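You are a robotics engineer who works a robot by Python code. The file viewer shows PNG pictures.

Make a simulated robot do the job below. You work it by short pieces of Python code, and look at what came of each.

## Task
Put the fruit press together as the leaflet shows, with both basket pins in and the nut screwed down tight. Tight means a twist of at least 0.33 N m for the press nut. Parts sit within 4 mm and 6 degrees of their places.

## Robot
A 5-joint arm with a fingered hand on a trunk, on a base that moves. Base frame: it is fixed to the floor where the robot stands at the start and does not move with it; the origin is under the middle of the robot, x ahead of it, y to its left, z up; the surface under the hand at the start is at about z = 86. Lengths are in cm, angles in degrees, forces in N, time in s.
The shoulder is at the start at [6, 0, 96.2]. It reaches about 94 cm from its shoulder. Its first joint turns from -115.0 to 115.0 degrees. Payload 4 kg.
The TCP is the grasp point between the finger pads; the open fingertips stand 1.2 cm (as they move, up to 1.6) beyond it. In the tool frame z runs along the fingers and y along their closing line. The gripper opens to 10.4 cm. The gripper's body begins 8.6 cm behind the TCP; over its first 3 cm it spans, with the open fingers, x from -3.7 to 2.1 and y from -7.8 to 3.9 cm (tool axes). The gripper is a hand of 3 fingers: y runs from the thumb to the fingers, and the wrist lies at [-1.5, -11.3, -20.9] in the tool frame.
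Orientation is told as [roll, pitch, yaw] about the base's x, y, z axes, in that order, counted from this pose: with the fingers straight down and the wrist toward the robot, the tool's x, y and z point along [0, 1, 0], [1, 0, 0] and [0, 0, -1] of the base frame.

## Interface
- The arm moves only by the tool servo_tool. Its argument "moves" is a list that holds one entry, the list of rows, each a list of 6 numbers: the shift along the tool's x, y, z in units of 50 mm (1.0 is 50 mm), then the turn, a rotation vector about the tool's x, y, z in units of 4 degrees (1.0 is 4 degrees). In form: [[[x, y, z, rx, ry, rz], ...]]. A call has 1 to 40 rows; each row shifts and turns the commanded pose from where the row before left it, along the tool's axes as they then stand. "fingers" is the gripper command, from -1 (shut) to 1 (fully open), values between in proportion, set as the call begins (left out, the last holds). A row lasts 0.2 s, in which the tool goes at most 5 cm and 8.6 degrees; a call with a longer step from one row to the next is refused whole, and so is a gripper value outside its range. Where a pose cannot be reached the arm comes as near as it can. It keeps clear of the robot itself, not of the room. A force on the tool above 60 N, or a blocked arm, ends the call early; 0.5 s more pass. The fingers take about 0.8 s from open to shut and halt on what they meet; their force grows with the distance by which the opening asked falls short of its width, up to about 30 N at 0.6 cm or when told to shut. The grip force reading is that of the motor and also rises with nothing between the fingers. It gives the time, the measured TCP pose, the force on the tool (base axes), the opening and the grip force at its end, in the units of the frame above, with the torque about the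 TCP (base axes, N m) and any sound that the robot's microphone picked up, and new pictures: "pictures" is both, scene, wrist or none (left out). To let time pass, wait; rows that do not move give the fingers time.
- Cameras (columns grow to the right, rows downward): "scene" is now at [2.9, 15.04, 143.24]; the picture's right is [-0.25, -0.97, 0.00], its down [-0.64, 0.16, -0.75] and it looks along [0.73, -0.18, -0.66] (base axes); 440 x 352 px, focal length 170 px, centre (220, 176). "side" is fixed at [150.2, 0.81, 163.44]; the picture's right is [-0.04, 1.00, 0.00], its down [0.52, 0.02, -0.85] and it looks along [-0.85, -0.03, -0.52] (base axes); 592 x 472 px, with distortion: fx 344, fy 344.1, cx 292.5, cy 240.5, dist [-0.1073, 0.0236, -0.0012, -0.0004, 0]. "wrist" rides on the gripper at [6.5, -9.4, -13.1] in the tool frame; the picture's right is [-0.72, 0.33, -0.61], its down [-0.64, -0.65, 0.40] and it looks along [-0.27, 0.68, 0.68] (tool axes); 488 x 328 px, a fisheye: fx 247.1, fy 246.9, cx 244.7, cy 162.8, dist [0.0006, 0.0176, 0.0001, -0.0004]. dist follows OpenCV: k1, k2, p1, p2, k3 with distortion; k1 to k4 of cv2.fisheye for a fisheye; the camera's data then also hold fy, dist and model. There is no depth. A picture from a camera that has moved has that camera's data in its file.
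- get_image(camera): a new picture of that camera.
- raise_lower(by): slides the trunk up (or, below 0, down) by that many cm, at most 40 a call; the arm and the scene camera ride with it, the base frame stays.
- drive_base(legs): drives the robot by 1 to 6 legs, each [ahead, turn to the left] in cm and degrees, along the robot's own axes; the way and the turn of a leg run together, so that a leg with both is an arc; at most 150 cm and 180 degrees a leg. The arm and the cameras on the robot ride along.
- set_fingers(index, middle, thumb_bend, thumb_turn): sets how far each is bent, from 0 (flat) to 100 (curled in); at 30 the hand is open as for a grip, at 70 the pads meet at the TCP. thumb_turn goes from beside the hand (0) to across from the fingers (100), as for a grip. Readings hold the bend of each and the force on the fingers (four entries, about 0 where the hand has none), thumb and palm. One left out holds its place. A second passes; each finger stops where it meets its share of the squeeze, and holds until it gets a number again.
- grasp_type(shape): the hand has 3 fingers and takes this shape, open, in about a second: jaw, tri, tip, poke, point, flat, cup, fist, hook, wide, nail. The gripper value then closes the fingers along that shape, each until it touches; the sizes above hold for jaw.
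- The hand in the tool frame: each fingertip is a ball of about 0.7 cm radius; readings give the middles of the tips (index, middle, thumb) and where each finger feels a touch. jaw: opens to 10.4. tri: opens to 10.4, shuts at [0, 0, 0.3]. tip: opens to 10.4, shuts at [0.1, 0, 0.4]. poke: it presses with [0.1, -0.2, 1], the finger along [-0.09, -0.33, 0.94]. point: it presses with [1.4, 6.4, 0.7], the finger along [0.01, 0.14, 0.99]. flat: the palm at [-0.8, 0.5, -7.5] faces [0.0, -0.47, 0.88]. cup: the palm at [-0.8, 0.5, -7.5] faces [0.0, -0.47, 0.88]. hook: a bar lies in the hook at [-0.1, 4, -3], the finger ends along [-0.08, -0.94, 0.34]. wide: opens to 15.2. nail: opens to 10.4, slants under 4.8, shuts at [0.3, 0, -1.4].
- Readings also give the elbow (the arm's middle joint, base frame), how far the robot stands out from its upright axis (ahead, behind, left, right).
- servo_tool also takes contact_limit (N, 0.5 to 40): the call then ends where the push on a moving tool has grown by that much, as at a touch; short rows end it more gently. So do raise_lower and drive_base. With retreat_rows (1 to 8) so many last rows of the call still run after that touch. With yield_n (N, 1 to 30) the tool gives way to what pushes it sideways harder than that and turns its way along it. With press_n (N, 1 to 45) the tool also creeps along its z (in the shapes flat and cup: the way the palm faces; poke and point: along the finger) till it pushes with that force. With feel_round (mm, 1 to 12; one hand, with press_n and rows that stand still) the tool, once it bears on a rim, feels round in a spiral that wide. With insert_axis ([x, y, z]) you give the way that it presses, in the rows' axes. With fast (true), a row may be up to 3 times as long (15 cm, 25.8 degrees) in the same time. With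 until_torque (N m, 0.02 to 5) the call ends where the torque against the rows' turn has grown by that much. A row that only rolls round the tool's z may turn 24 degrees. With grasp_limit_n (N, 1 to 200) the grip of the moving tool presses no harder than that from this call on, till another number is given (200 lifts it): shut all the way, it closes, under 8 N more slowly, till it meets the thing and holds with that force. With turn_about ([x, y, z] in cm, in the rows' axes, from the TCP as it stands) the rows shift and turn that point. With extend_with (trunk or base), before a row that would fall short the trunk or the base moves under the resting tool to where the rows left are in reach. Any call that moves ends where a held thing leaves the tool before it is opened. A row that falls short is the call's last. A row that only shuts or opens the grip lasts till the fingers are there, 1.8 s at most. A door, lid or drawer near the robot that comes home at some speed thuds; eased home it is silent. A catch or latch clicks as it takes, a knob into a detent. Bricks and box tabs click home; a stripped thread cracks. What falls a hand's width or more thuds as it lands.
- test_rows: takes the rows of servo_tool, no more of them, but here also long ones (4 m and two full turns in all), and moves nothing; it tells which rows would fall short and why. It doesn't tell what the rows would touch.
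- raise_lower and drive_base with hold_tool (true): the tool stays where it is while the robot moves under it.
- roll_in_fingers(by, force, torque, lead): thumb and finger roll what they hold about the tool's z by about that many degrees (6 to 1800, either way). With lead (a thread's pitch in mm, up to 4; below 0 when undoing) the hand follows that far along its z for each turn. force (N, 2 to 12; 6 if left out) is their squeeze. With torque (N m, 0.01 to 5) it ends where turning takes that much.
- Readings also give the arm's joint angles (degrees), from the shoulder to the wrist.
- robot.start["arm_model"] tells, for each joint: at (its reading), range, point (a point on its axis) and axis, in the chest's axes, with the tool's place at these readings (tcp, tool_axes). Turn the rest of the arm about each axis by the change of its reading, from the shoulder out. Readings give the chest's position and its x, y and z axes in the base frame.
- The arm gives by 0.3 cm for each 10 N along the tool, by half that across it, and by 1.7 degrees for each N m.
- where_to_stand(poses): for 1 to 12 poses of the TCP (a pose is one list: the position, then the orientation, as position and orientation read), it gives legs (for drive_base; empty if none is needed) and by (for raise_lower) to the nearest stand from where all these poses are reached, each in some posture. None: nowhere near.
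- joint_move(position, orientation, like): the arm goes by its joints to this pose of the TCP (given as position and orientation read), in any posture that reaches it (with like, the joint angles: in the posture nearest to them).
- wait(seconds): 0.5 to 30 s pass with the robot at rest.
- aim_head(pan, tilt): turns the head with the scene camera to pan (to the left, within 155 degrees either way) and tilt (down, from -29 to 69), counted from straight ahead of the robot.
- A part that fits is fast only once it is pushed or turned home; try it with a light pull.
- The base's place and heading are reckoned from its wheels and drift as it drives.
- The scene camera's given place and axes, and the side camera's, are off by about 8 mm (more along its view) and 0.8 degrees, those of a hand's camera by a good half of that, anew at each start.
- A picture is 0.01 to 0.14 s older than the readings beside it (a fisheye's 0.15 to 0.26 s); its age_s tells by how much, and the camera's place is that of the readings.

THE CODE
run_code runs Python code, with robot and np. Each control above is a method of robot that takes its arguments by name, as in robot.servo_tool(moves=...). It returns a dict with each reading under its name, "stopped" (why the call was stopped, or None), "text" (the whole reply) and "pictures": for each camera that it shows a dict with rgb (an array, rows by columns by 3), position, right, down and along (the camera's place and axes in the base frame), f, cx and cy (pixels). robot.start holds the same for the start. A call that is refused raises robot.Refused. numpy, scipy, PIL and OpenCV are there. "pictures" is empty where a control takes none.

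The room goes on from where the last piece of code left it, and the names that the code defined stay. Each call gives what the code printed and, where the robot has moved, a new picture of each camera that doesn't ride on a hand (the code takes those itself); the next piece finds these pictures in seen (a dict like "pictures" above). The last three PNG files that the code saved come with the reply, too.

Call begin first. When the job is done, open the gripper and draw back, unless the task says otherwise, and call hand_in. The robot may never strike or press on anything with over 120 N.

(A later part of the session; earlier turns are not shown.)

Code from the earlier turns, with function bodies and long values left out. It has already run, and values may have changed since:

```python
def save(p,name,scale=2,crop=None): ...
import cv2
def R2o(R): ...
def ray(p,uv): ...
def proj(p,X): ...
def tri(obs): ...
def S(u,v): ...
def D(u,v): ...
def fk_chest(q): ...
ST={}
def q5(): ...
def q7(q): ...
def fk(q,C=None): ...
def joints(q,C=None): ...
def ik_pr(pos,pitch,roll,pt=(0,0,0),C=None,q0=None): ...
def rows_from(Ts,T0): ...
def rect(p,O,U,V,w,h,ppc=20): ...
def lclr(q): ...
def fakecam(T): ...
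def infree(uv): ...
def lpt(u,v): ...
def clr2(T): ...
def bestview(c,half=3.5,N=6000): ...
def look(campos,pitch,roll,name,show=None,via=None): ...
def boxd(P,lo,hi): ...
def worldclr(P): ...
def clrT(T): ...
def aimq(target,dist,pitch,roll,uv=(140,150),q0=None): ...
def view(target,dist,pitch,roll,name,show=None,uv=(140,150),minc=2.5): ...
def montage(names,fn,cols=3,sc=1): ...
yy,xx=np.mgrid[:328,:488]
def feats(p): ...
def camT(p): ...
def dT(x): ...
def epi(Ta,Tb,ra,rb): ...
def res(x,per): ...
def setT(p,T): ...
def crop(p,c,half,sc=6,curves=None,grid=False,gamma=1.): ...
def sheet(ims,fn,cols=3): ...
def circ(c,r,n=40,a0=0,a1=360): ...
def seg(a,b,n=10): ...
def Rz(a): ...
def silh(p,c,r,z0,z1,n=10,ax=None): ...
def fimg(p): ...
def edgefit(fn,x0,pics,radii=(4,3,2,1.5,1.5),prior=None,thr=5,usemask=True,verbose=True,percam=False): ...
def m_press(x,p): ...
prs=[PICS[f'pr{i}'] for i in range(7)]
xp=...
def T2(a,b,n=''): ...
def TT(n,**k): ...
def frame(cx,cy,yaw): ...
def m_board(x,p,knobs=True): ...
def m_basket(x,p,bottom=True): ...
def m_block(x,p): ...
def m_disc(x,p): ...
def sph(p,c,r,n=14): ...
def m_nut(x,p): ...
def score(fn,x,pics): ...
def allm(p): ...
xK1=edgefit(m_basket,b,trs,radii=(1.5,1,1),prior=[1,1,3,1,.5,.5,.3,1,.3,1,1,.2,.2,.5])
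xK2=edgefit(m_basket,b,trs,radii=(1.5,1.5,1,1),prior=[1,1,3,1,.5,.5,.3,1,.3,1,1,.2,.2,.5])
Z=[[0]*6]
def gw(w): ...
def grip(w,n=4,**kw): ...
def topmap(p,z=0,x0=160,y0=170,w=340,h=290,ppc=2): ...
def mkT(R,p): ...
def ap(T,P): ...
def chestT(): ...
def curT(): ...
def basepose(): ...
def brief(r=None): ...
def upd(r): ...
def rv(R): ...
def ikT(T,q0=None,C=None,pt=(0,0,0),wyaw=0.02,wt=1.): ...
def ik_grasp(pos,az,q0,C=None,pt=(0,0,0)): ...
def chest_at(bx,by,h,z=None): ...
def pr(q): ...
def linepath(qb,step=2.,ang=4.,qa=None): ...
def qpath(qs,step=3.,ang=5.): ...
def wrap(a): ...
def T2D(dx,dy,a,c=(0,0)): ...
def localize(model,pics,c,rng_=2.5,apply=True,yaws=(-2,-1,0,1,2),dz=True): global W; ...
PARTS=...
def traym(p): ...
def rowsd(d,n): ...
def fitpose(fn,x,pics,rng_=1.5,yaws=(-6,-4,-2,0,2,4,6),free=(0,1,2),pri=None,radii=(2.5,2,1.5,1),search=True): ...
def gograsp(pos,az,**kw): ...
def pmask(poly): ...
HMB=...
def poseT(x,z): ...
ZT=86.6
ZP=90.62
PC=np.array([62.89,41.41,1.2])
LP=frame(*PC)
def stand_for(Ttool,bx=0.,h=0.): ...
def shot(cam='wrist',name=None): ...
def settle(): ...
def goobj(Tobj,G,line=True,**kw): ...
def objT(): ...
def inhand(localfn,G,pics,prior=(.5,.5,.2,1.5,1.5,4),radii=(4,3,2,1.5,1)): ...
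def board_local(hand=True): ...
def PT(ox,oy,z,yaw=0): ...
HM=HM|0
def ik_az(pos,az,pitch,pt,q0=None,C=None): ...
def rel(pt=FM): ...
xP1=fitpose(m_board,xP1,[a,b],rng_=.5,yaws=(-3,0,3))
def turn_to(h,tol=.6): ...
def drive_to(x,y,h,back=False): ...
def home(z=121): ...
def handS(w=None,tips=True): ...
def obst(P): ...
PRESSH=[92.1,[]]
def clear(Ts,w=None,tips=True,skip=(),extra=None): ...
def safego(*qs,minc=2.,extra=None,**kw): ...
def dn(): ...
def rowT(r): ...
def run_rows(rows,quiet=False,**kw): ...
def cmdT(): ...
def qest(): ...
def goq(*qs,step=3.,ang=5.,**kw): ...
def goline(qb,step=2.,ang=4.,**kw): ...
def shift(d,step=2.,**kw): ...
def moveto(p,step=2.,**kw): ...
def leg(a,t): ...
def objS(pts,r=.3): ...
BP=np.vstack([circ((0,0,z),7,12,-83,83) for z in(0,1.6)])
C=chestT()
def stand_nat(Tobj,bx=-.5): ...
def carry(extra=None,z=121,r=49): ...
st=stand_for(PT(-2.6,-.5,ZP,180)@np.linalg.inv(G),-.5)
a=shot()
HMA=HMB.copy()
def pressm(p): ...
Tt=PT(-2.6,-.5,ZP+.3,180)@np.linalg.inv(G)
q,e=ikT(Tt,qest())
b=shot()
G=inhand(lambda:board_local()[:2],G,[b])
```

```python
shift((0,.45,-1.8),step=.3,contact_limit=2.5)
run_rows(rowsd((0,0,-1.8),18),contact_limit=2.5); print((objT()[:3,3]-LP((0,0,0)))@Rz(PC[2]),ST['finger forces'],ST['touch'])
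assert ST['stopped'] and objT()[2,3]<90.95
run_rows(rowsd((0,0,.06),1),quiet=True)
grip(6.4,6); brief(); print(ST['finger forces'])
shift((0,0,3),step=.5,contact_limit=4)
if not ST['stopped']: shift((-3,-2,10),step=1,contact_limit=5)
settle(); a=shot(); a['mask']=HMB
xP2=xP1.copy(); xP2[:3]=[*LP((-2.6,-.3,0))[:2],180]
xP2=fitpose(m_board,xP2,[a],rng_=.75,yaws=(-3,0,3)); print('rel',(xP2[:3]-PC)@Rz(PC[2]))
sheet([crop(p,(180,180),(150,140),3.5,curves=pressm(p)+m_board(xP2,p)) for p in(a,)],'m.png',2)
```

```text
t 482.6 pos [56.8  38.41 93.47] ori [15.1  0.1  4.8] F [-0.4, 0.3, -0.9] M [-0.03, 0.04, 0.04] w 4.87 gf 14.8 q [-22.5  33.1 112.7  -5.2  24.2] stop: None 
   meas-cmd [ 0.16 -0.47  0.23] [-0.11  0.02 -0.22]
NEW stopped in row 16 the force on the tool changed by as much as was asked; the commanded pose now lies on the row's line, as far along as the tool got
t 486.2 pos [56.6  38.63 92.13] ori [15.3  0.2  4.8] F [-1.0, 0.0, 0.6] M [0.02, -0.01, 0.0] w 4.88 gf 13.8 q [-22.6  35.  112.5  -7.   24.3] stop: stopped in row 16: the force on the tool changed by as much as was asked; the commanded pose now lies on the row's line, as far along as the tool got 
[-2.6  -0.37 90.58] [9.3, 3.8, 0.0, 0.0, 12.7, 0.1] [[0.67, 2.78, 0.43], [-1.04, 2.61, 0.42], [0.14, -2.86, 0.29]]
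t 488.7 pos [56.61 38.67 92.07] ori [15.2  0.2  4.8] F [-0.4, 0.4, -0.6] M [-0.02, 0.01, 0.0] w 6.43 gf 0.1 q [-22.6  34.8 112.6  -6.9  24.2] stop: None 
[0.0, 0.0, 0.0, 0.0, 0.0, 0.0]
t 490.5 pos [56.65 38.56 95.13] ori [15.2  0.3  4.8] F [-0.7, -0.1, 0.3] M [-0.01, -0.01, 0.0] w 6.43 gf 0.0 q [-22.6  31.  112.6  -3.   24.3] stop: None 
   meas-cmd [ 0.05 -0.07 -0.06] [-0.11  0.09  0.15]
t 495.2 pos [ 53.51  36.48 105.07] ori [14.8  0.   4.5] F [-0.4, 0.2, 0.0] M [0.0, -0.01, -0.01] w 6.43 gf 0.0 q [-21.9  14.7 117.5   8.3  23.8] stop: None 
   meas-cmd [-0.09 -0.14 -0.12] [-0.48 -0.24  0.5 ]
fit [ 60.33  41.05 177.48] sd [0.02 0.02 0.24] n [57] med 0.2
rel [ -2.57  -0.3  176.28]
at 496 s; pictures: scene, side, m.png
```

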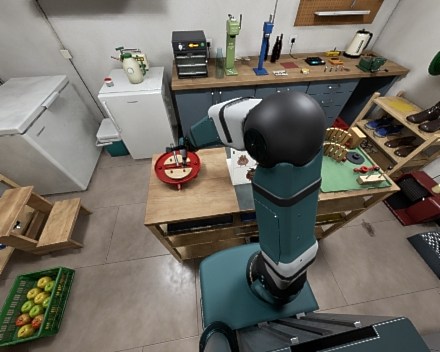

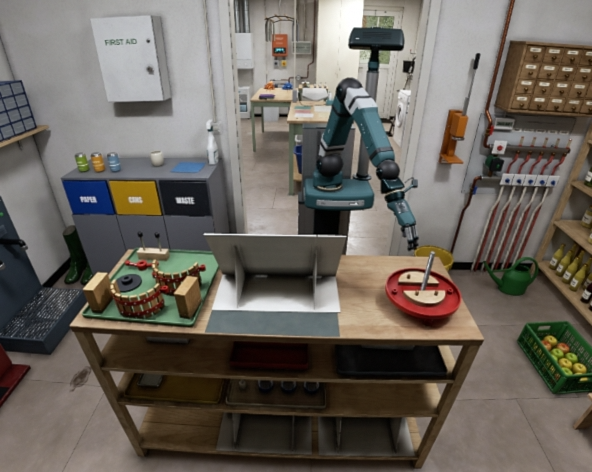

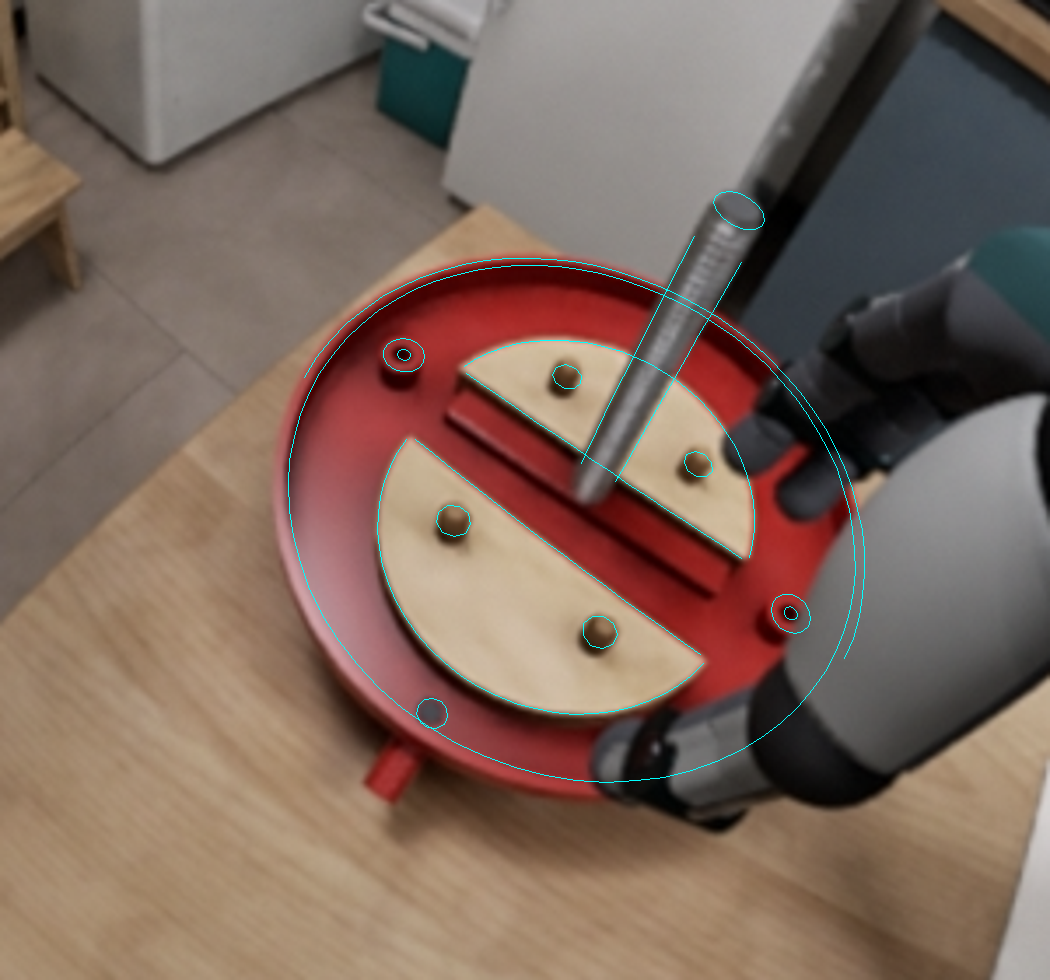

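```python
TH=np.array([0,-2.1,.3])
for az,pi in((1.2,122),(8,122),(8,118)):
    q,e=ik_az(LP((-7.6,0,91.7)),az,pi,TH); T=fk(q); print(az,pi,q,round(e,2),((ap(T,[[.6,2.1,.4],[-1.1,2.1,.4],[.6,4.4,-1.1]])-LP((0,0,ZP)))@Rz(1.2)).ravel(),clear([T],2.8))
```

```text
1.2 122 [-23.83  38.83 120.46 -37.29  39.97] 0.0 [-3.5   0.01  2.17 -3.5  -1.42  1.24 -1.62 -1.08  3.85] {'table': 4.2, 'spindle': 0.9, 'pan': -0.9}
8 122 [-24.38  38.25 119.87 -36.12  31.04] 0.0 [-3.59  0.53  2.35 -3.41 -0.99  1.61 -1.73 -0.18  4.25] {'table': 4.2, 'spindle': 0.5, 'pan': -0.9}
8 118 [-24.19  39.6  121.56 -43.16  33.9 ] 0.0 [-3.64  0.32  2.57 -3.46 -1.15  1.73 -1.89 -0.57  4.49] {'table': 4.1, 'spindle': 0.9, 'pan': -0.9}
at 496 s; pictures: none, as the robot has not moved
```

```python
grip(2.8)
def thumb(x,y,z,**kw):
    q,e=ik_az(LP((x,y,z)),15,119,TH); assert e<.05; r=goline(q,**kw); print('  thumb',rel(TH),ST['finger forces'],ST.get('touch') if r['stopped'] else ''); return r['stopped']
thumb(-10.5,.15,101,quiet=True)
s_=thumb(-10.5,.15,93.4,step=1,contact_limit=3,quiet=True) or thumb(-10.25,.15,92.2,step=.2,contact_limit=3,quiet=True) or thumb(-9.8,.15,91.75,step=.15,contact_limit=3,quiet=True) or thumb(-7.1,.05,91.75,step=.15,contact_limit=4)
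a=shot(); save(a,'w.png',2.5)
```

```text
thumb [-10.56   0.14 100.7 ] [0.1, 0.0, 0.0, 0.0, 0.1, 0.0] 
  thumb [-10.56   0.01  93.08] [0.0, 0.0, 0.0, 0.1, 0.1, 0.1] 
NEW stopped in row 7 the force on the tool changed by as much as was asked; the commanded pose now lies on the row's line, as far along as the tool got
  thumb [-10.37   0.11  92.19] [0.0, 1.2, 0.0, 0.1, 0.0, 0.1] [None, [-1.55, 1.86, 1.2], None]
at 505 s; pictures: scene, side, w.png
```

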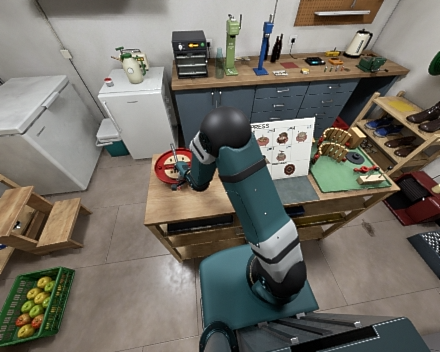

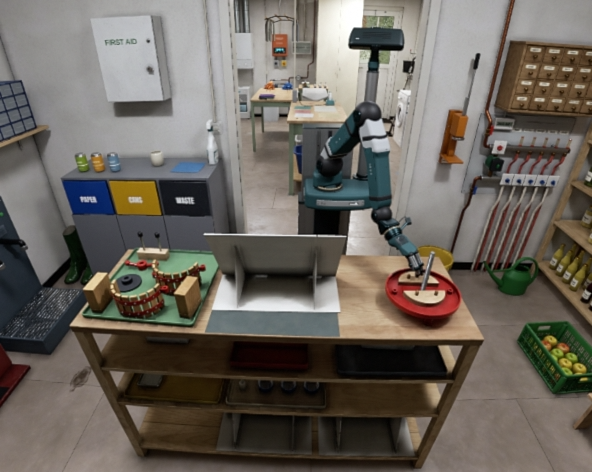

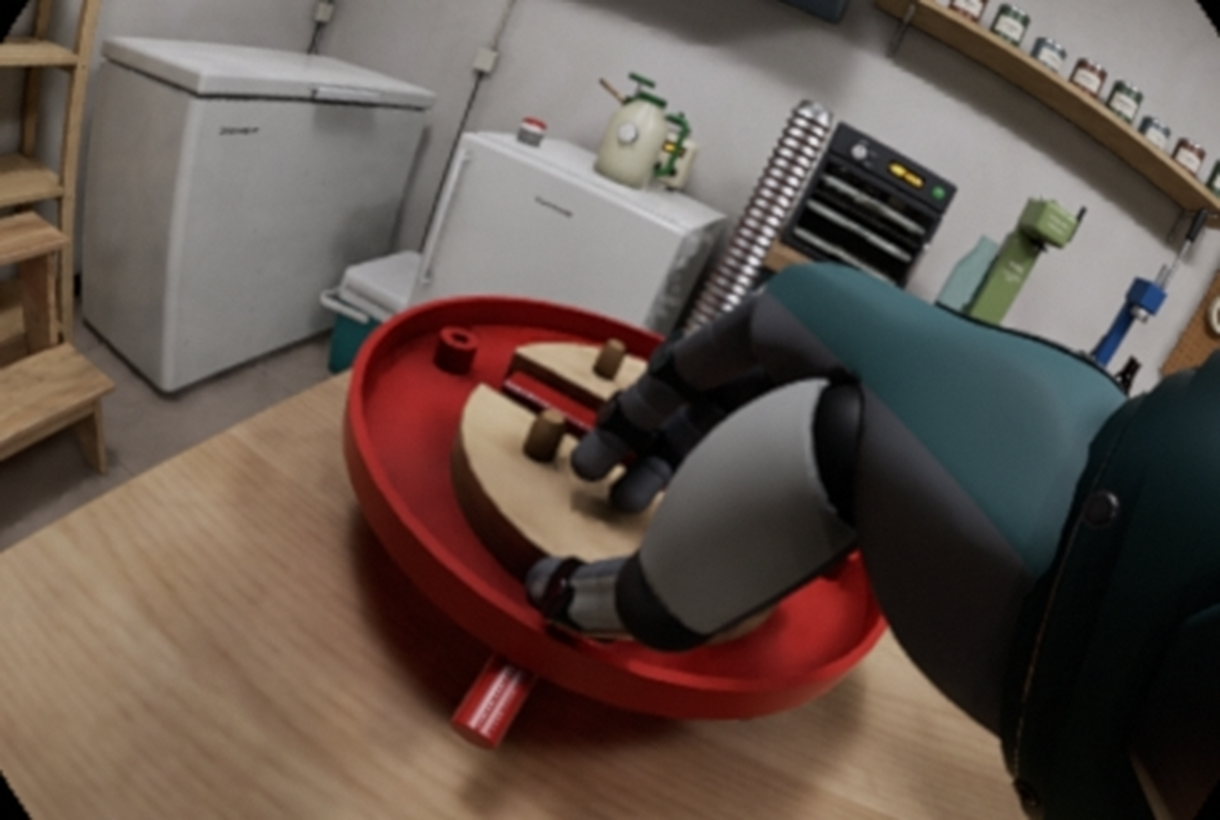

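```python
shift((0,0,3),quiet=True)
upd(robot.set_fingers(index=88,middle=88)); print(ST['fingertips'],ST['finger forces'])
TH=np.array(ST['fingertips'][2])
s_=thumb(-10.5,.15,93.4,step=.5,contact_limit=3,quiet=True) or thumb(-10.25,.15,92.2,step=.2,contact_limit=3,quiet=True) or thumb(-9.8,.15,91.75,step=.15,contact_limit=3,quiet=True) or thumb(-7.1,.05,91.75,step=.15,contact_limit=4)
a=shot(); save(a,'w.png',2.5)
```

```text
[[0.49, -0.92, -0.96], [-1.03, -0.71, -1.3], [0.02, -2.25, 0.27]] [0.0, 0.0, 0.0, 0.0, 0.1, 0.2]
  thumb [-10.5    0.11  93.38] [0.1, 0.0, 0.0, 0.0, 0.0, 0.0] 
  thumb [-10.35   0.17  92.14] [0.1, 0.1, 0.1, 0.0, 0.0, 0.0] 
  thumb [-9.92  0.27 91.55] [0.0, 0.0, 0.0, 0.0, 0.3, 0.1] 
t 515.6 pos [57.66 41.43 92.77] ori [ 20.6 -20.7   7.3] F [-3.6, 0.8, 0.6] M [0.0, 0.07, 0.01] w 2.26 gf 1.8 q [-24.8  38.9 119.6 -39.4  22.2] stop: None 
   meas-cmd [-0.14 -0.03 -0.01] [ 0.01  0.13 -0.11]
  thumb [-7.24  0.03 91.74] [0.1, 0.0, 0.0, 0.1, 3.4, 0.0]
at 516 s; pictures: scene, side, w.png
```

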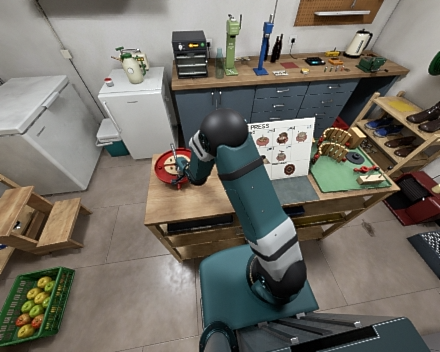

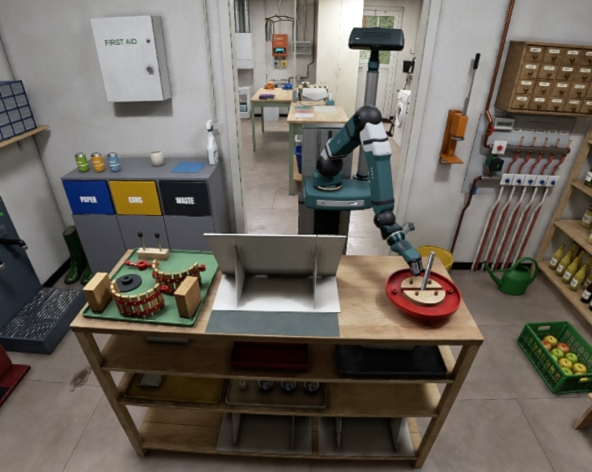

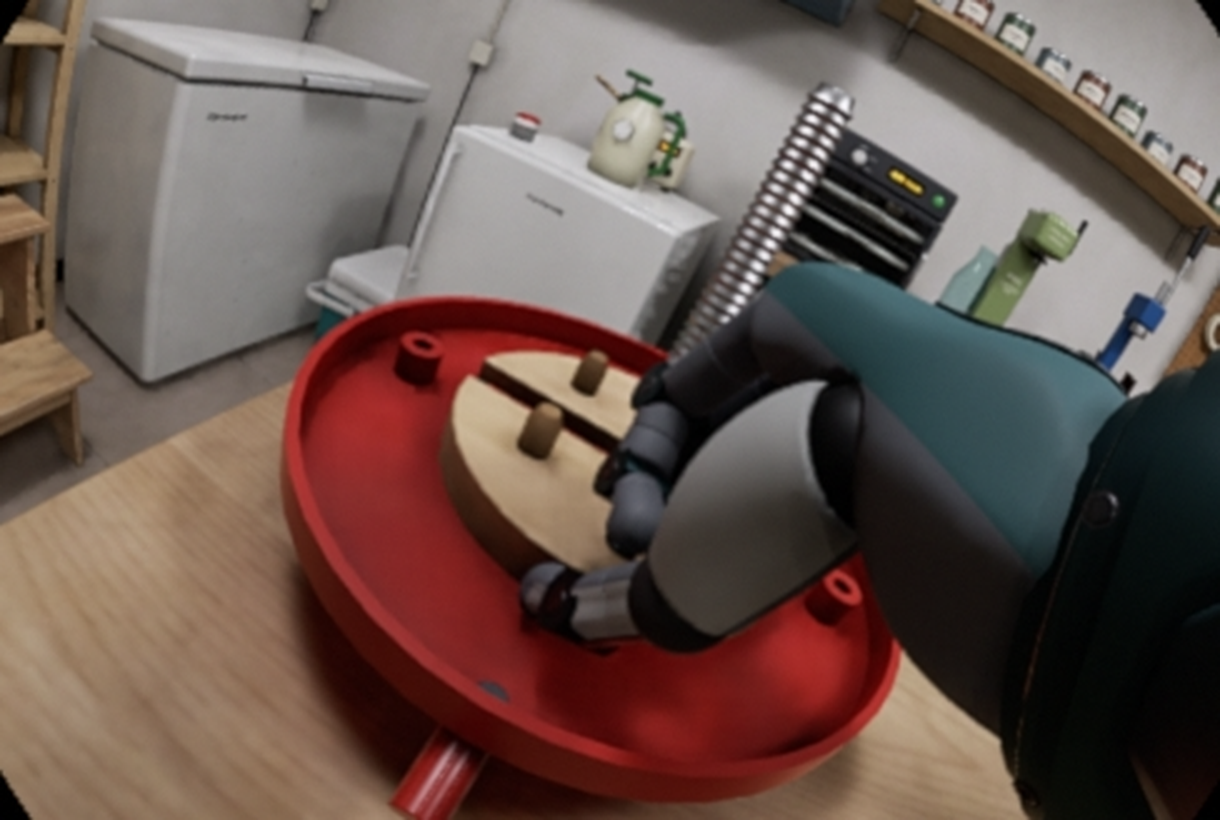

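```python
shift((-.8,0,.6),step=.4,quiet=True); shift((-1,0,5),quiet=True); shift((-3,-2,12),quiet=True); grip(10.3)
def pressm(p): return m_press(xp,p)[:10]
a=view((62.9,41.4,92),35,165,0,'c1'); b=view((62.9,41.4,92),38,172,75,'c2')
localize(pressm,[a,b],PC[:2],rng_=.5,yaws=(0,))
xP1=fitpose(m_board,xP1,[a,b],search=False); print('rel',(xP1[:3]-PC)@Rz(PC[2]))
xP2[:3]=PC+[0,0,180]
xP2=fitpose(m_board,xP2,[a,b],rng_=.5,yaws=(-3,0,3)); print('rel',(xP2[:3]-PC)@Rz(PC[2]))
sheet([crop(p,(62.9,41.4,92),95,4,curves=pressm(p)+m_board(xP1,p)+m_board(xP2,p)) for p in(a,b)],'m.png',2)
```

```text
Traceback (most recent call last):
  File "code56", line 4, in <module>
    a=view((62.9,41.4,92),35,165,0,'c1'); b=view((62.9,41.4,92),38,172,75,'c2')
  File "code10", line 26, in view
    safego(q,minc=minc,quiet=True); upd(robot.wait(seconds=0.5)); p=shot('wrist',name)
    ~~~~~~^^^^^^^^^^^^^^^^^^^^^^^^
  File "code42", line 32, in safego
    c=clear(qpath(qs),extra=extra); assert min(list(c.values())+[9])>=minc,('clearance',c); return goq(*qs,**kw)
                                           ^^^^^^^^^^^^^^^^^^^^^^^^^^^^^^^
AssertionError: ('clearance', {'spindle': 2.4})
at 525 s; pictures: scene, side
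```

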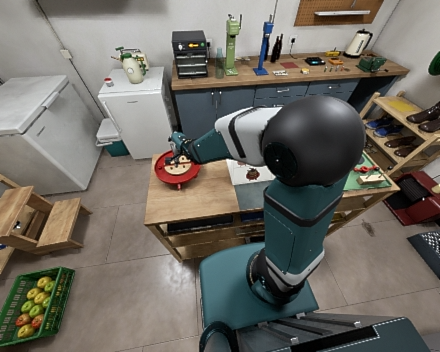

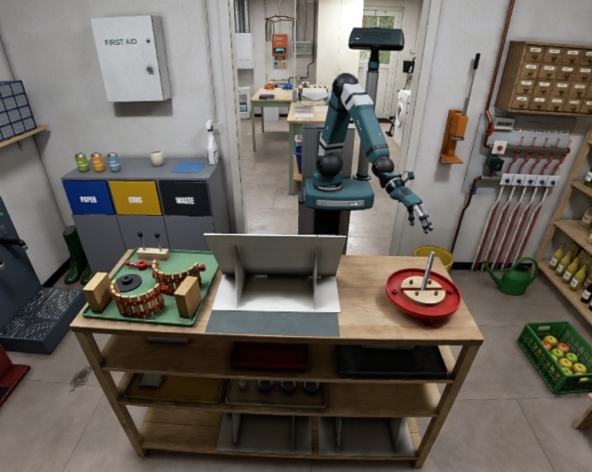

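```python
shift((0,0,4),quiet=True)
a=view((62.9,41.4,92),36,165,0,'c1',minc=2); b=view((62.9,41.4,92),39,172,75,'c2',minc=2)
localize(pressm,[a,b],PC[:2],rng_=.5,yaws=(0,))
xP1=fitpose(m_board,xP1,[a,b],search=False); print('rel',(xP1[:3]-PC)@Rz(PC[2]))
xP2[:3]=PC+[0,0,180]
xP2=fitpose(m_board,xP2,[a,b],rng_=.5,yaws=(-3,0,3)); print('rel',(xP2[:3]-PC)@Rz(PC[2]))
sheet([crop(p,(62.9,41.4,92),95,4,curves=pressm(p)+m_board(xP1,p)+m_board(xP2,p)) for p in(a,b)],'m.png',2)
```

```text
fit [ 0.02 -0.09  0.13  0.07] sd [0.04 0.04 0.1  0.04] n [203, 210] med 0.17
base now [-1.31 12.82  1.15]
fit [62.93 41.58  0.72] sd [0.01 0.02 0.19] n [58, 55] med 0.17
rel [ 0.05  0.17 -0.48]
fit [ 63.1   41.29 180.74] sd [0.01 0.02 0.2 ] n [66, 65] med 0.26
rel [  0.21  -0.12 179.54]
at 533 s; pictures: scene, side, m.png
```

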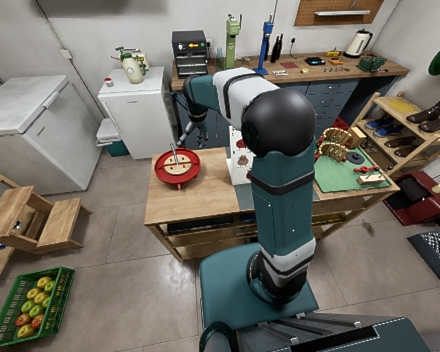

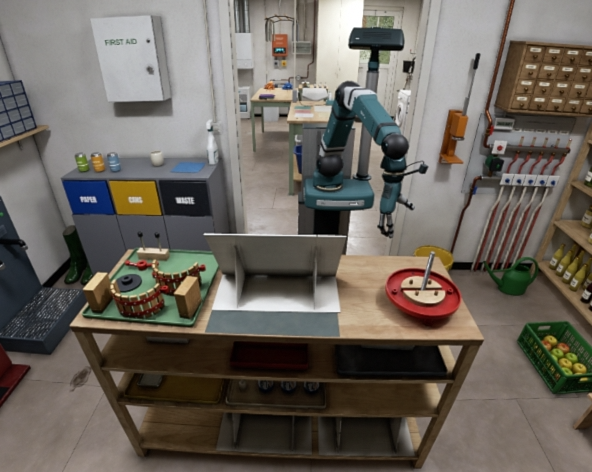

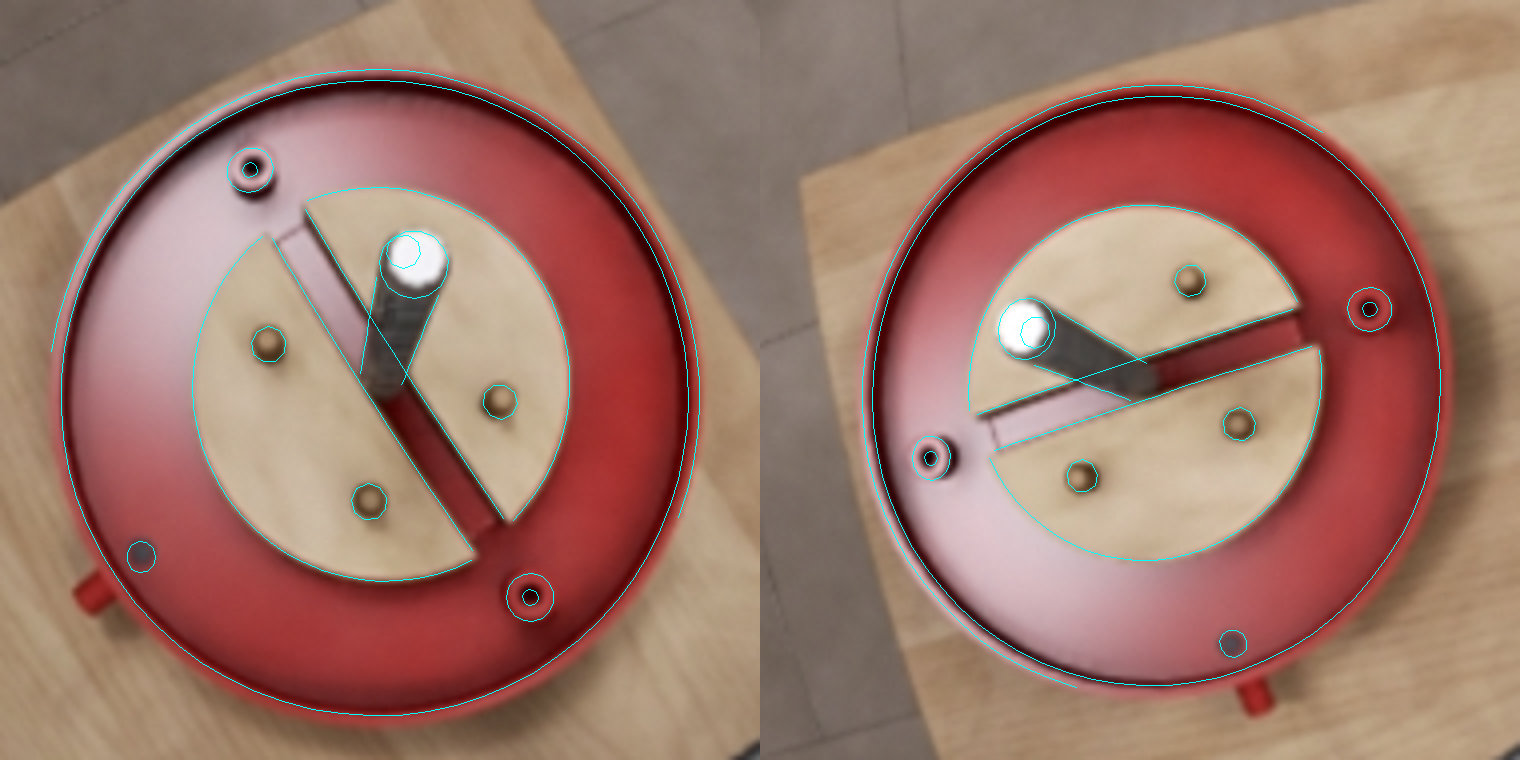

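```python
def m_press2(x,p):
    cx,cy,yaw,zr,Ro,Ri,zs,ds,rso,rsi,zt,rsp,rt,ex,ey,fx,fy=x
    L=frame(cx,cy,yaw)
    v=np.degrees(np.arctan2(p['position'][1]-cy,p['position'][0]-cx))
    out=[circ(L((ex,ey,zr)),Ri,36,v+90,v+270),circ(L((ex,ey,zr)),Ro,72)]
    for s_ in(1,-1): out+=[circ(L((0,s_*ds,zs)),rsi,14),circ(L((0,s_*ds,zs)),rso,16)]
    c=L((fx,fy,zt)); out+=[circ(c,rt,16)]+silh(p,c,rsp,95,105.5,12)
    return out
x0=[62.95,41.43,1.2,92.1,12.15,11.64,91.95,9.35,.87,.36,106.75,.72,.6,0,0,0,0]
xq=edgefit(m_press2,x0,prs,radii=(1.5,1,1),prior=[1]*17)
xq2=edgefit(m_press2,x0,[a,b],radii=(1.5,1,1),prior=[1]*17)
sheet([crop(p,c,28,9,curves=m_press2(xq2,p)) for p in(a,b) for c in(LP((0,9.35,92)),LP((0,-9.35,92)),LP((0,0,106)))],'m.png',3)
```

```text
fit [ 62.91  41.42   1.25  92.16  12.1   11.6   92.     9.34   0.87   0.29 106.8    0.75   0.64  -0.02   0.    -0.03  -0.04] sd [0.01 0.01 0.05 0.02 0.01 0.01 0.03 0.01 0.01 0.01 0.03 0.01 0.01 0.02 0.01 0.02 0.02] n [177, 184, 183, 187, 184, 186, 158] med 0.18
fit [ 63.06  41.57   1.15  91.7   12.28  11.77  91.3    9.53   0.88   0.28 107.07   0.74   0.61  -0.05  -0.03  -0.22  -0.2 ] sd [0.06 0.06 0.08 0.39 0.13 0.13 0.42 0.11 0.02 0.01 0.28 0.01 0.01 0.08 0.08 0.09 0.09] n [198, 198] med 0.19
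at 533 s; pictures: m.png
```

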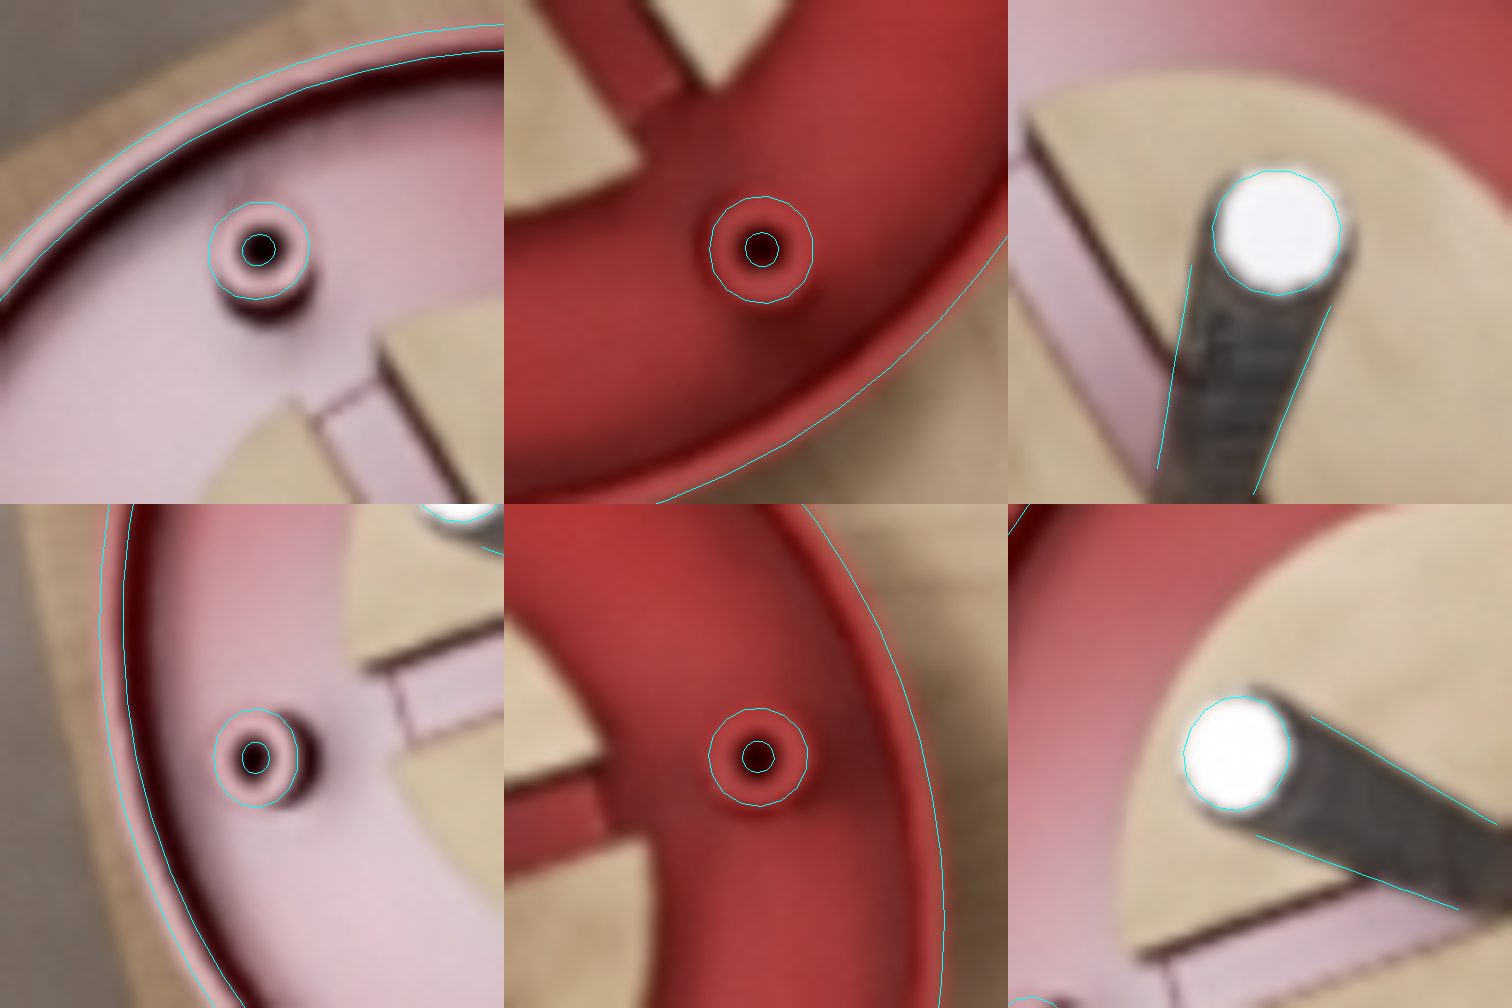

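```python
xq[13:17]=0; xq[:3]=[62.9,41.42,1.22]; PC=xq[:3].copy(); LP=frame(*PC)
def pressm(p): return m_press2(xq,p)
PRESSH[1]=[(7.1,93.8)]
home(); drive_to(-.5,-48.5,0)
a=view((58,-50,88),39,165,0,'a1'); b=view((58,-50,88),40,150,50,'a2')
localize(traym,[a,b],(55,-50),rng_=3.5)
xK2=fitpose(m_basket,xK2,[a,b],search=False); PARTS['K2']=(m_basket,xK2); print(xK2)
xK1=fitpose(m_basket,xK1,[a,b],search=False); PARTS['K1']=(m_basket,xK1)
sheet([crop(p,(58,-50,90),(130,140),3,curves=traym(p),grid=True) for p in(a,b)],'m.png',2)
```

```text
t 536.2 pos [ 45.93  14.99 120.99] ori [-0.2  0.   1.3] F [-0.4, 0.4, 0.6] M [0.0, 0.01, -0.04] w 9.89 gf 0.2 q [  0.1 -15.5 121.   37.5  -0.3] stop: None 
   meas-cmd [-0.02 -0.17 -0.01] [-0.2  -0.01  0.16]
base [ -0.42 -47.43   0.05] t 549.1
fit [-1.18  1.54 -0.23  0.01] sd [0.04 0.04 0.06 0.04] n [526, 547] med 0.2
base now [  0.75 -49.19   0.28]
fit [ 67.5  -51.66  -4.36] sd [0.01 0.01 0.07] n [183, 181] med 0.24
[ 67.5  -51.66  -4.36  95.83   7.14   8.1    1.1   20.01   9.37  94.21  89.88   0.98   0.3   86.7 ]
fit [ 55.48 -42.42  -2.38] sd [0.01 0.01 0.06] n [175, 181] med 0.2
at 555 s; pictures: scene, side, m.png
```

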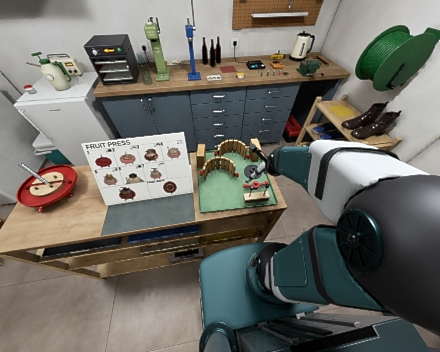

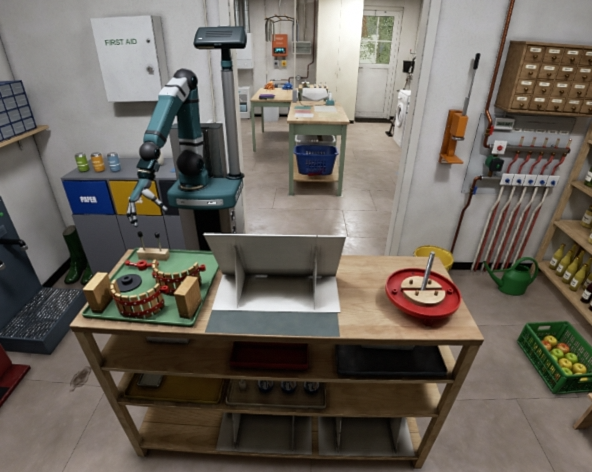

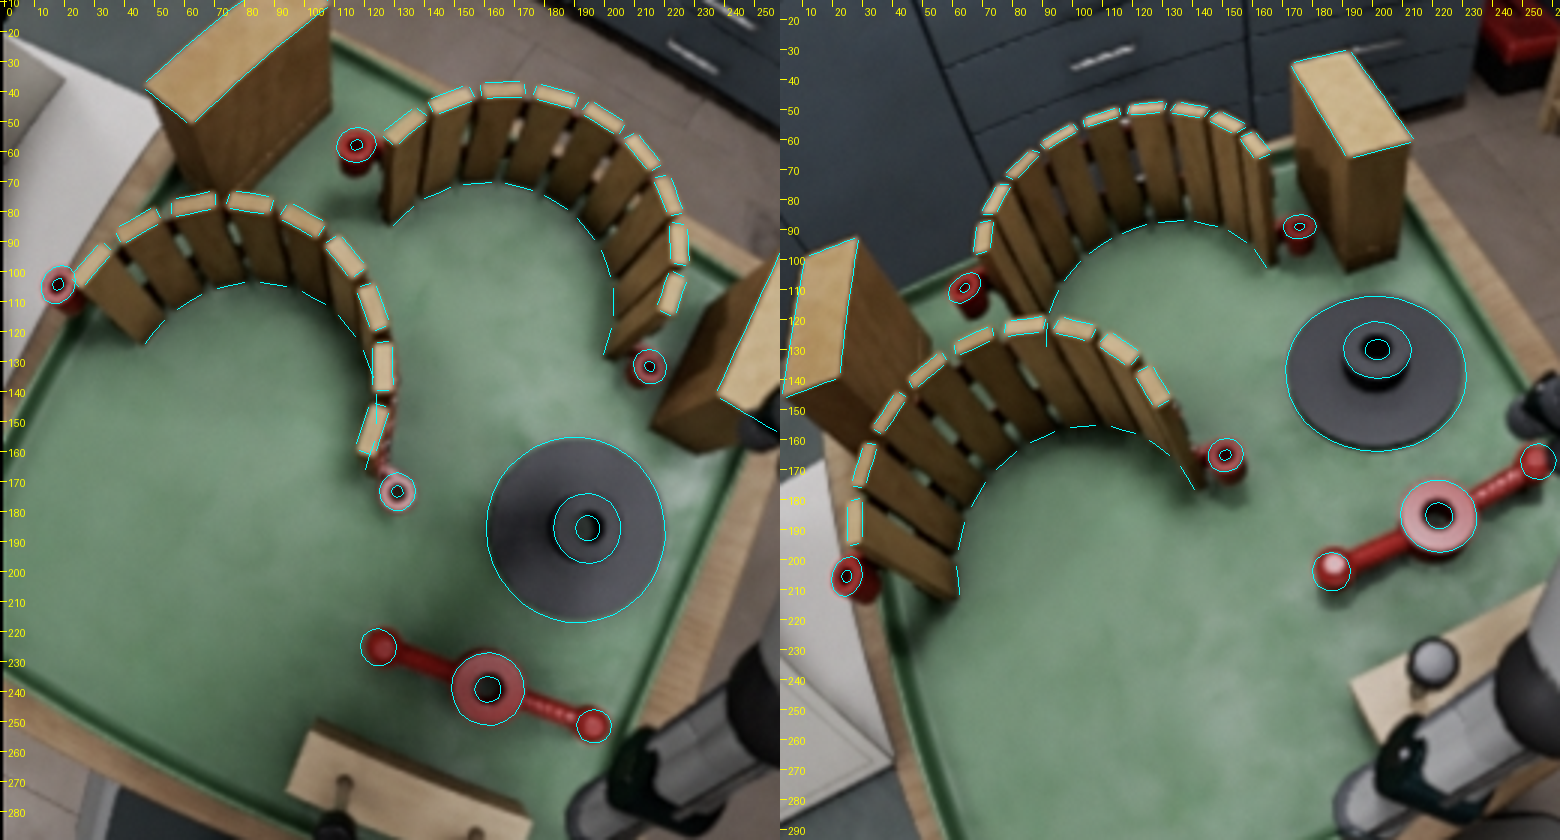

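```python
LK=frame(*xK2[:3])
q,e,gam=ik_grasp(LK((7.7,0,103)),xK2[2],[0,50,60,30,0]); print(q,gam)
qv,e=ik_pr(np.array((58,-52,112)),143,0); safego(qv,quiet=True)
upd(robot.grasp_type(shape='tri')); grip(3.6); print(ST['fingertips'])
safego(q); settle(); a=shot()
gograsp(LK((7.7,0,97.5)),xK2[2],contact_limit=4); settle(); b=shot()
def wmask(w):
    """hand outline in the wrist picture for opening w"""
    m=HM.copy()|0; m[:]=255; f=fakecam(np.eye(4)); S_=handS(w)
    S_=np.vstack([np.linspace(S_[i],S_[i+1],4) for i in range(len(S_)-1) if i%5!=4]); S_=S_[S_[:,2]>-11]
    for x,y,z,r_ in S_:
        u=proj(f,(x,y,z)); d=np.linalg.norm(np.array([x,y,z])-f['position']); cv2.circle(m,(int(u[0]),int(u[1])),int(247*(r_+.25)/d*1.1)+2,0,-1)
    cv2.fillPoly(m,[np.array([(296,110),(315,98),(350,104),(450,148),(488,132),(488,328),(395,328),(395,296),(340,230),(282,275),(255,240),(258,186)])],0)
    m[np.hypot(xx-244,yy-164)>268]=0; return m
a['mask']=b['mask']=wmask(3.6)
x2=fitpose(m_basket,xK2,[a,b],search=False); print(x2[:3]-xK2[:3])
bb=dict(b); bb['rgb']=(b['rgb']*(0.6+0.4*(b['mask'][...,None]>0)))
sheet([crop(p,(200,164),(160,150),2.5,curves=m_basket(x2,p)) for p in(a,bb)],'m.png',2)
```

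```text
[ 4.19 38.97 80.46 23.57  0.68] 0.4188513864359977
[[0.91, 2.48, 0.34], [-0.84, 2.46, 0.37], [-0.03, -2.66, 0.3]]
t 562.6 pos [ 75.26 -52.14 103.02] ori [ 0.5  0.  -4.5] F [-0.3, -1.6, 0.2] M [-0.01, -0.02, -0.04] w 3.57 gf 0.0 q [ 4.2 39.  80.6 23.4  0.8] stop: None 
   meas-cmd [0.08 0.11 0.02] [ 0.09 -0.01 -0.16]
t 565.8 pos [ 75.15 -52.31  97.51] ori [ 0.4  0.  -4.5] F [-0.7, 0.7, -0.3] M [-0.01, 0.02, 0.02] w 3.57 gf 0.1 q [ 4.3 43.4 82.4 17.2  0.7] stop: None 
   meas-cmd [-0.03 -0.06  0.01] [-0.01  0.   -0.16]
fit [ 67.56 -51.64  -4.72] sd [0.01 0.01 0.06] n [108, 92] med 0.3
[ 0.06  0.02 -0.36]
at 566 s; pictures: scene, side, m.png
```

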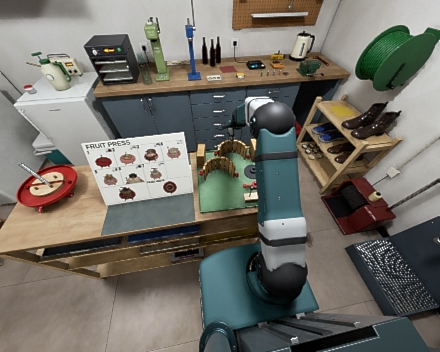

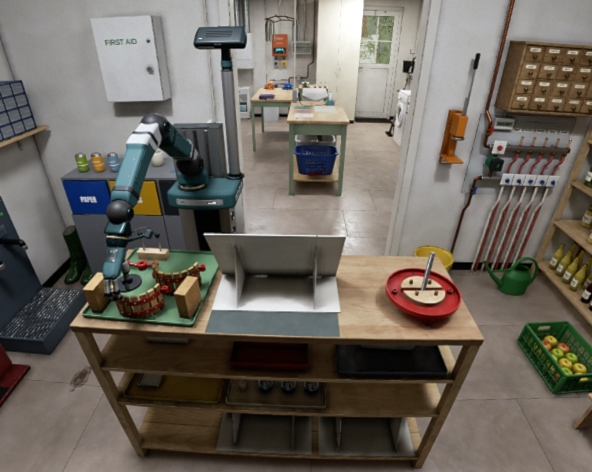

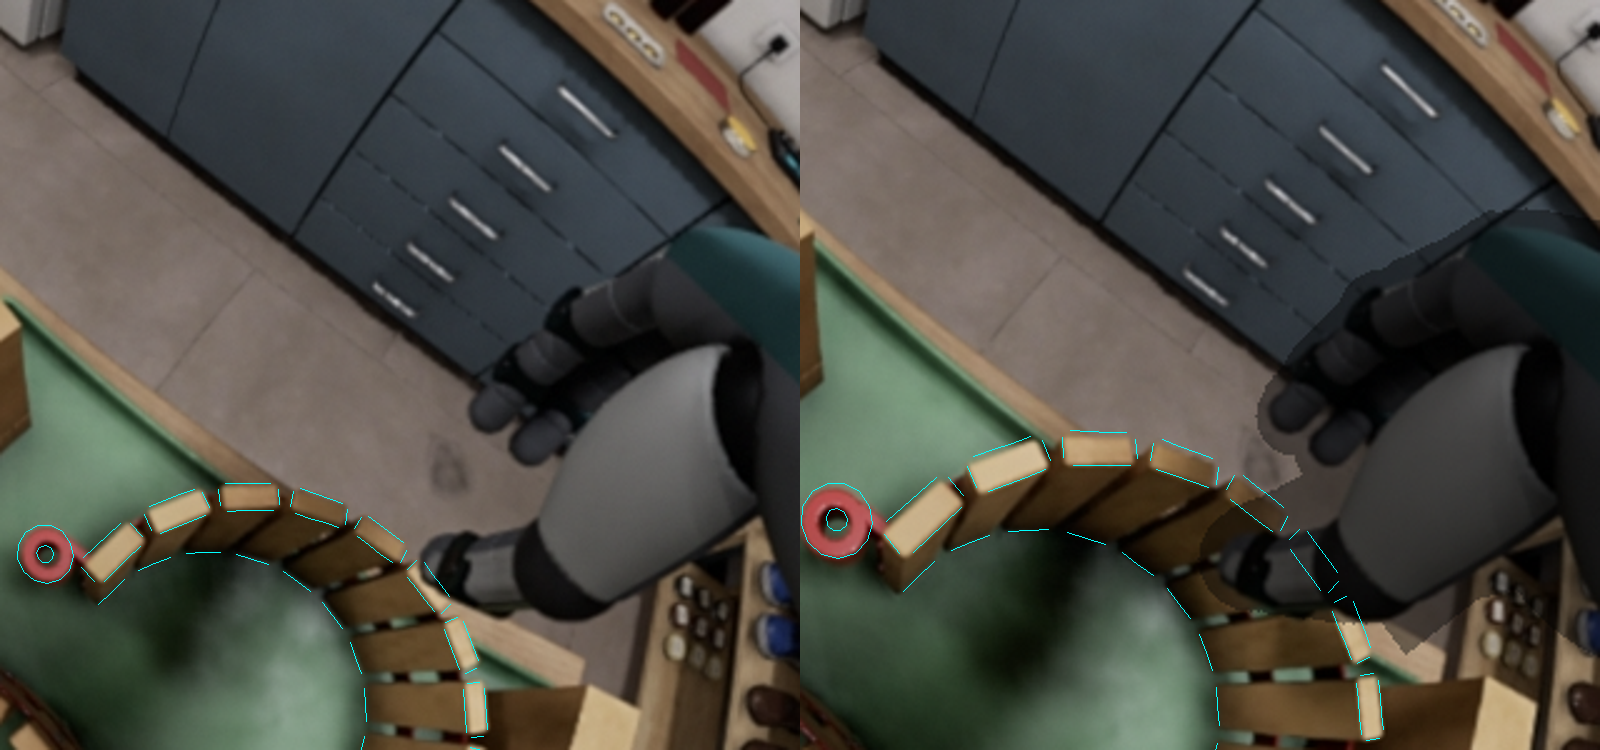

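```python
x=x2.copy(); x[5]=8.0;x[6]=1.03;x[11]=.9;x[12]=.42
x=fitpose(m_basket,x,[a,b],search=False,free=(0,1,2,4,5,6,11,12),pri=[.3,.3,1,.1,.1,.1,.1,.1],radii=(1.5,1.5,1)); print(x)
xK2=x; PARTS['K2']=(m_basket,xK2); LK=frame(*xK2[:3])
gograsp(LK((7.7,0,93.8)),xK2[2],step=.5,contact_limit=3); assert not ST['stopped']
upd(robot.servo_tool(moves=[Z*8],fingers=-1,grasp_limit_n=25)); brief(); print(ST['finger forces'],ST['fingertips'],ST['touch'])
a=shot(); a['mask']=wmask(1.1)
xg=fitpose(m_basket,xK2,[a],rng_=.25,yaws=(-2,0,2)); G=np.linalg.inv(a['tcp'])@poseT(xg,ZT); G0=G.copy()
def basket_local():
    x=xK2.copy(); x[:3]=0; x[[3,9,10,13]]-=ZT; return m_basket(x,None)
shift((0,0,2),step=.4); upd(robot.wait(seconds=1.5)); brief(); print(ST['finger forces'],ST['fingertips'],ST['touch'])
b=shot(); b['mask']=a['mask']; G=inhand(basket_local,G,[b],prior=(.5,.5,.5,4,4,4),radii=(6,4,3,2,1.5,1))
sheet([crop(p,(170,200),(170,128),2.5,curves=[ap(p['tcp']@g,c) for c in basket_local()]) for p,g in((a,G0),(b,G))],'m.png',2)
```

```text
fit [ 67.55 -51.67  -4.41   7.18   8.02   1.07   0.9    0.37] sd [0.01 0.01 0.06 0.01 0.01 0.01 0.01 0.01] n [123, 118] med 0.32
[ 67.55 -51.67  -4.41  95.83   7.18   8.02   1.07  20.01   9.37  94.21  89.88   0.9    0.37  86.7 ]
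t 568.2 pos [ 75.12 -52.33  93.79] ori [ 0.4  0.  -4.5] F [0.3, 0.6, 0.4] M [-0.02, -0.02, 0.0] w 3.57 gf 0.2 q [ 4.3 47.  82.7 13.2  0.7] stop: None 
   meas-cmd [-0.1  -0.06 -0.01] [-0.04  0.   -0.11]
t 571.2 pos [ 75.12 -52.36  93.79] ori [ 0.4 -0.1 -4.5] F [-0.4, 1.1, 0.0] M [0.03, -0.02, 0.02] w 0.05 gf 25.3 q [ 4.3 47.  82.8 13.1  0.7] stop: None 
[11.5, 13.3, 0.0, 0.0, 25.0, 0.0] [[0.98, 0.68, 0.4], [-0.62, 0.65, 0.24], [0.14, -0.99, 0.27]] [[0.95, 0.16, 0.36], [-0.55, 0.32, 0.25], [0.13, -0.55, 0.26]]
fit [ 67.61 -51.88  -2.38] sd [0.01 0.01 0.07] n [105] med 0.28
t 572.7 pos [ 75.28 -52.3   95.77] ori [ 0.5  0.1 -4.5] F [-0.8, 0.3, -3.1] M [-0.02, -0.09, 0.02] w 0.14 gf 25.2 q [ 4.3 45.3 82.2 15.7  0.8] stop: None 
   meas-cmd [ 0.06 -0.03 -0.03] [ 0.07  0.09 -0.11]
t 574.2 pos [ 75.27 -52.3   95.78] ori [ 0.5  0.1 -4.5] F [-0.1, -0.5, -2.0] M [-0.01, -0.09, -0.01] w 0.09 gf 25.0 q [ 4.3 45.2 82.2 15.7  0.8] stop: None 
[12.1, 11.9, 0.0, 0.0, 22.9, 0.1] [[1.1, 0.71, 0.45], [-1.31, 0.68, 0.36], [0.02, -0.95, 0.24]] [[1.05, 0.25, 0.49], [-1.41, 0.3, 0.55], [0.11, -0.54, 0.33]]
fit [-0.06  0.09 -0.12  2.86 -1.1   0.73] sd [0.03 0.02 0.03 0.17 0.22 0.14] n [59] med 0.26
at 574 s; pictures: scene, side, m.png
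```

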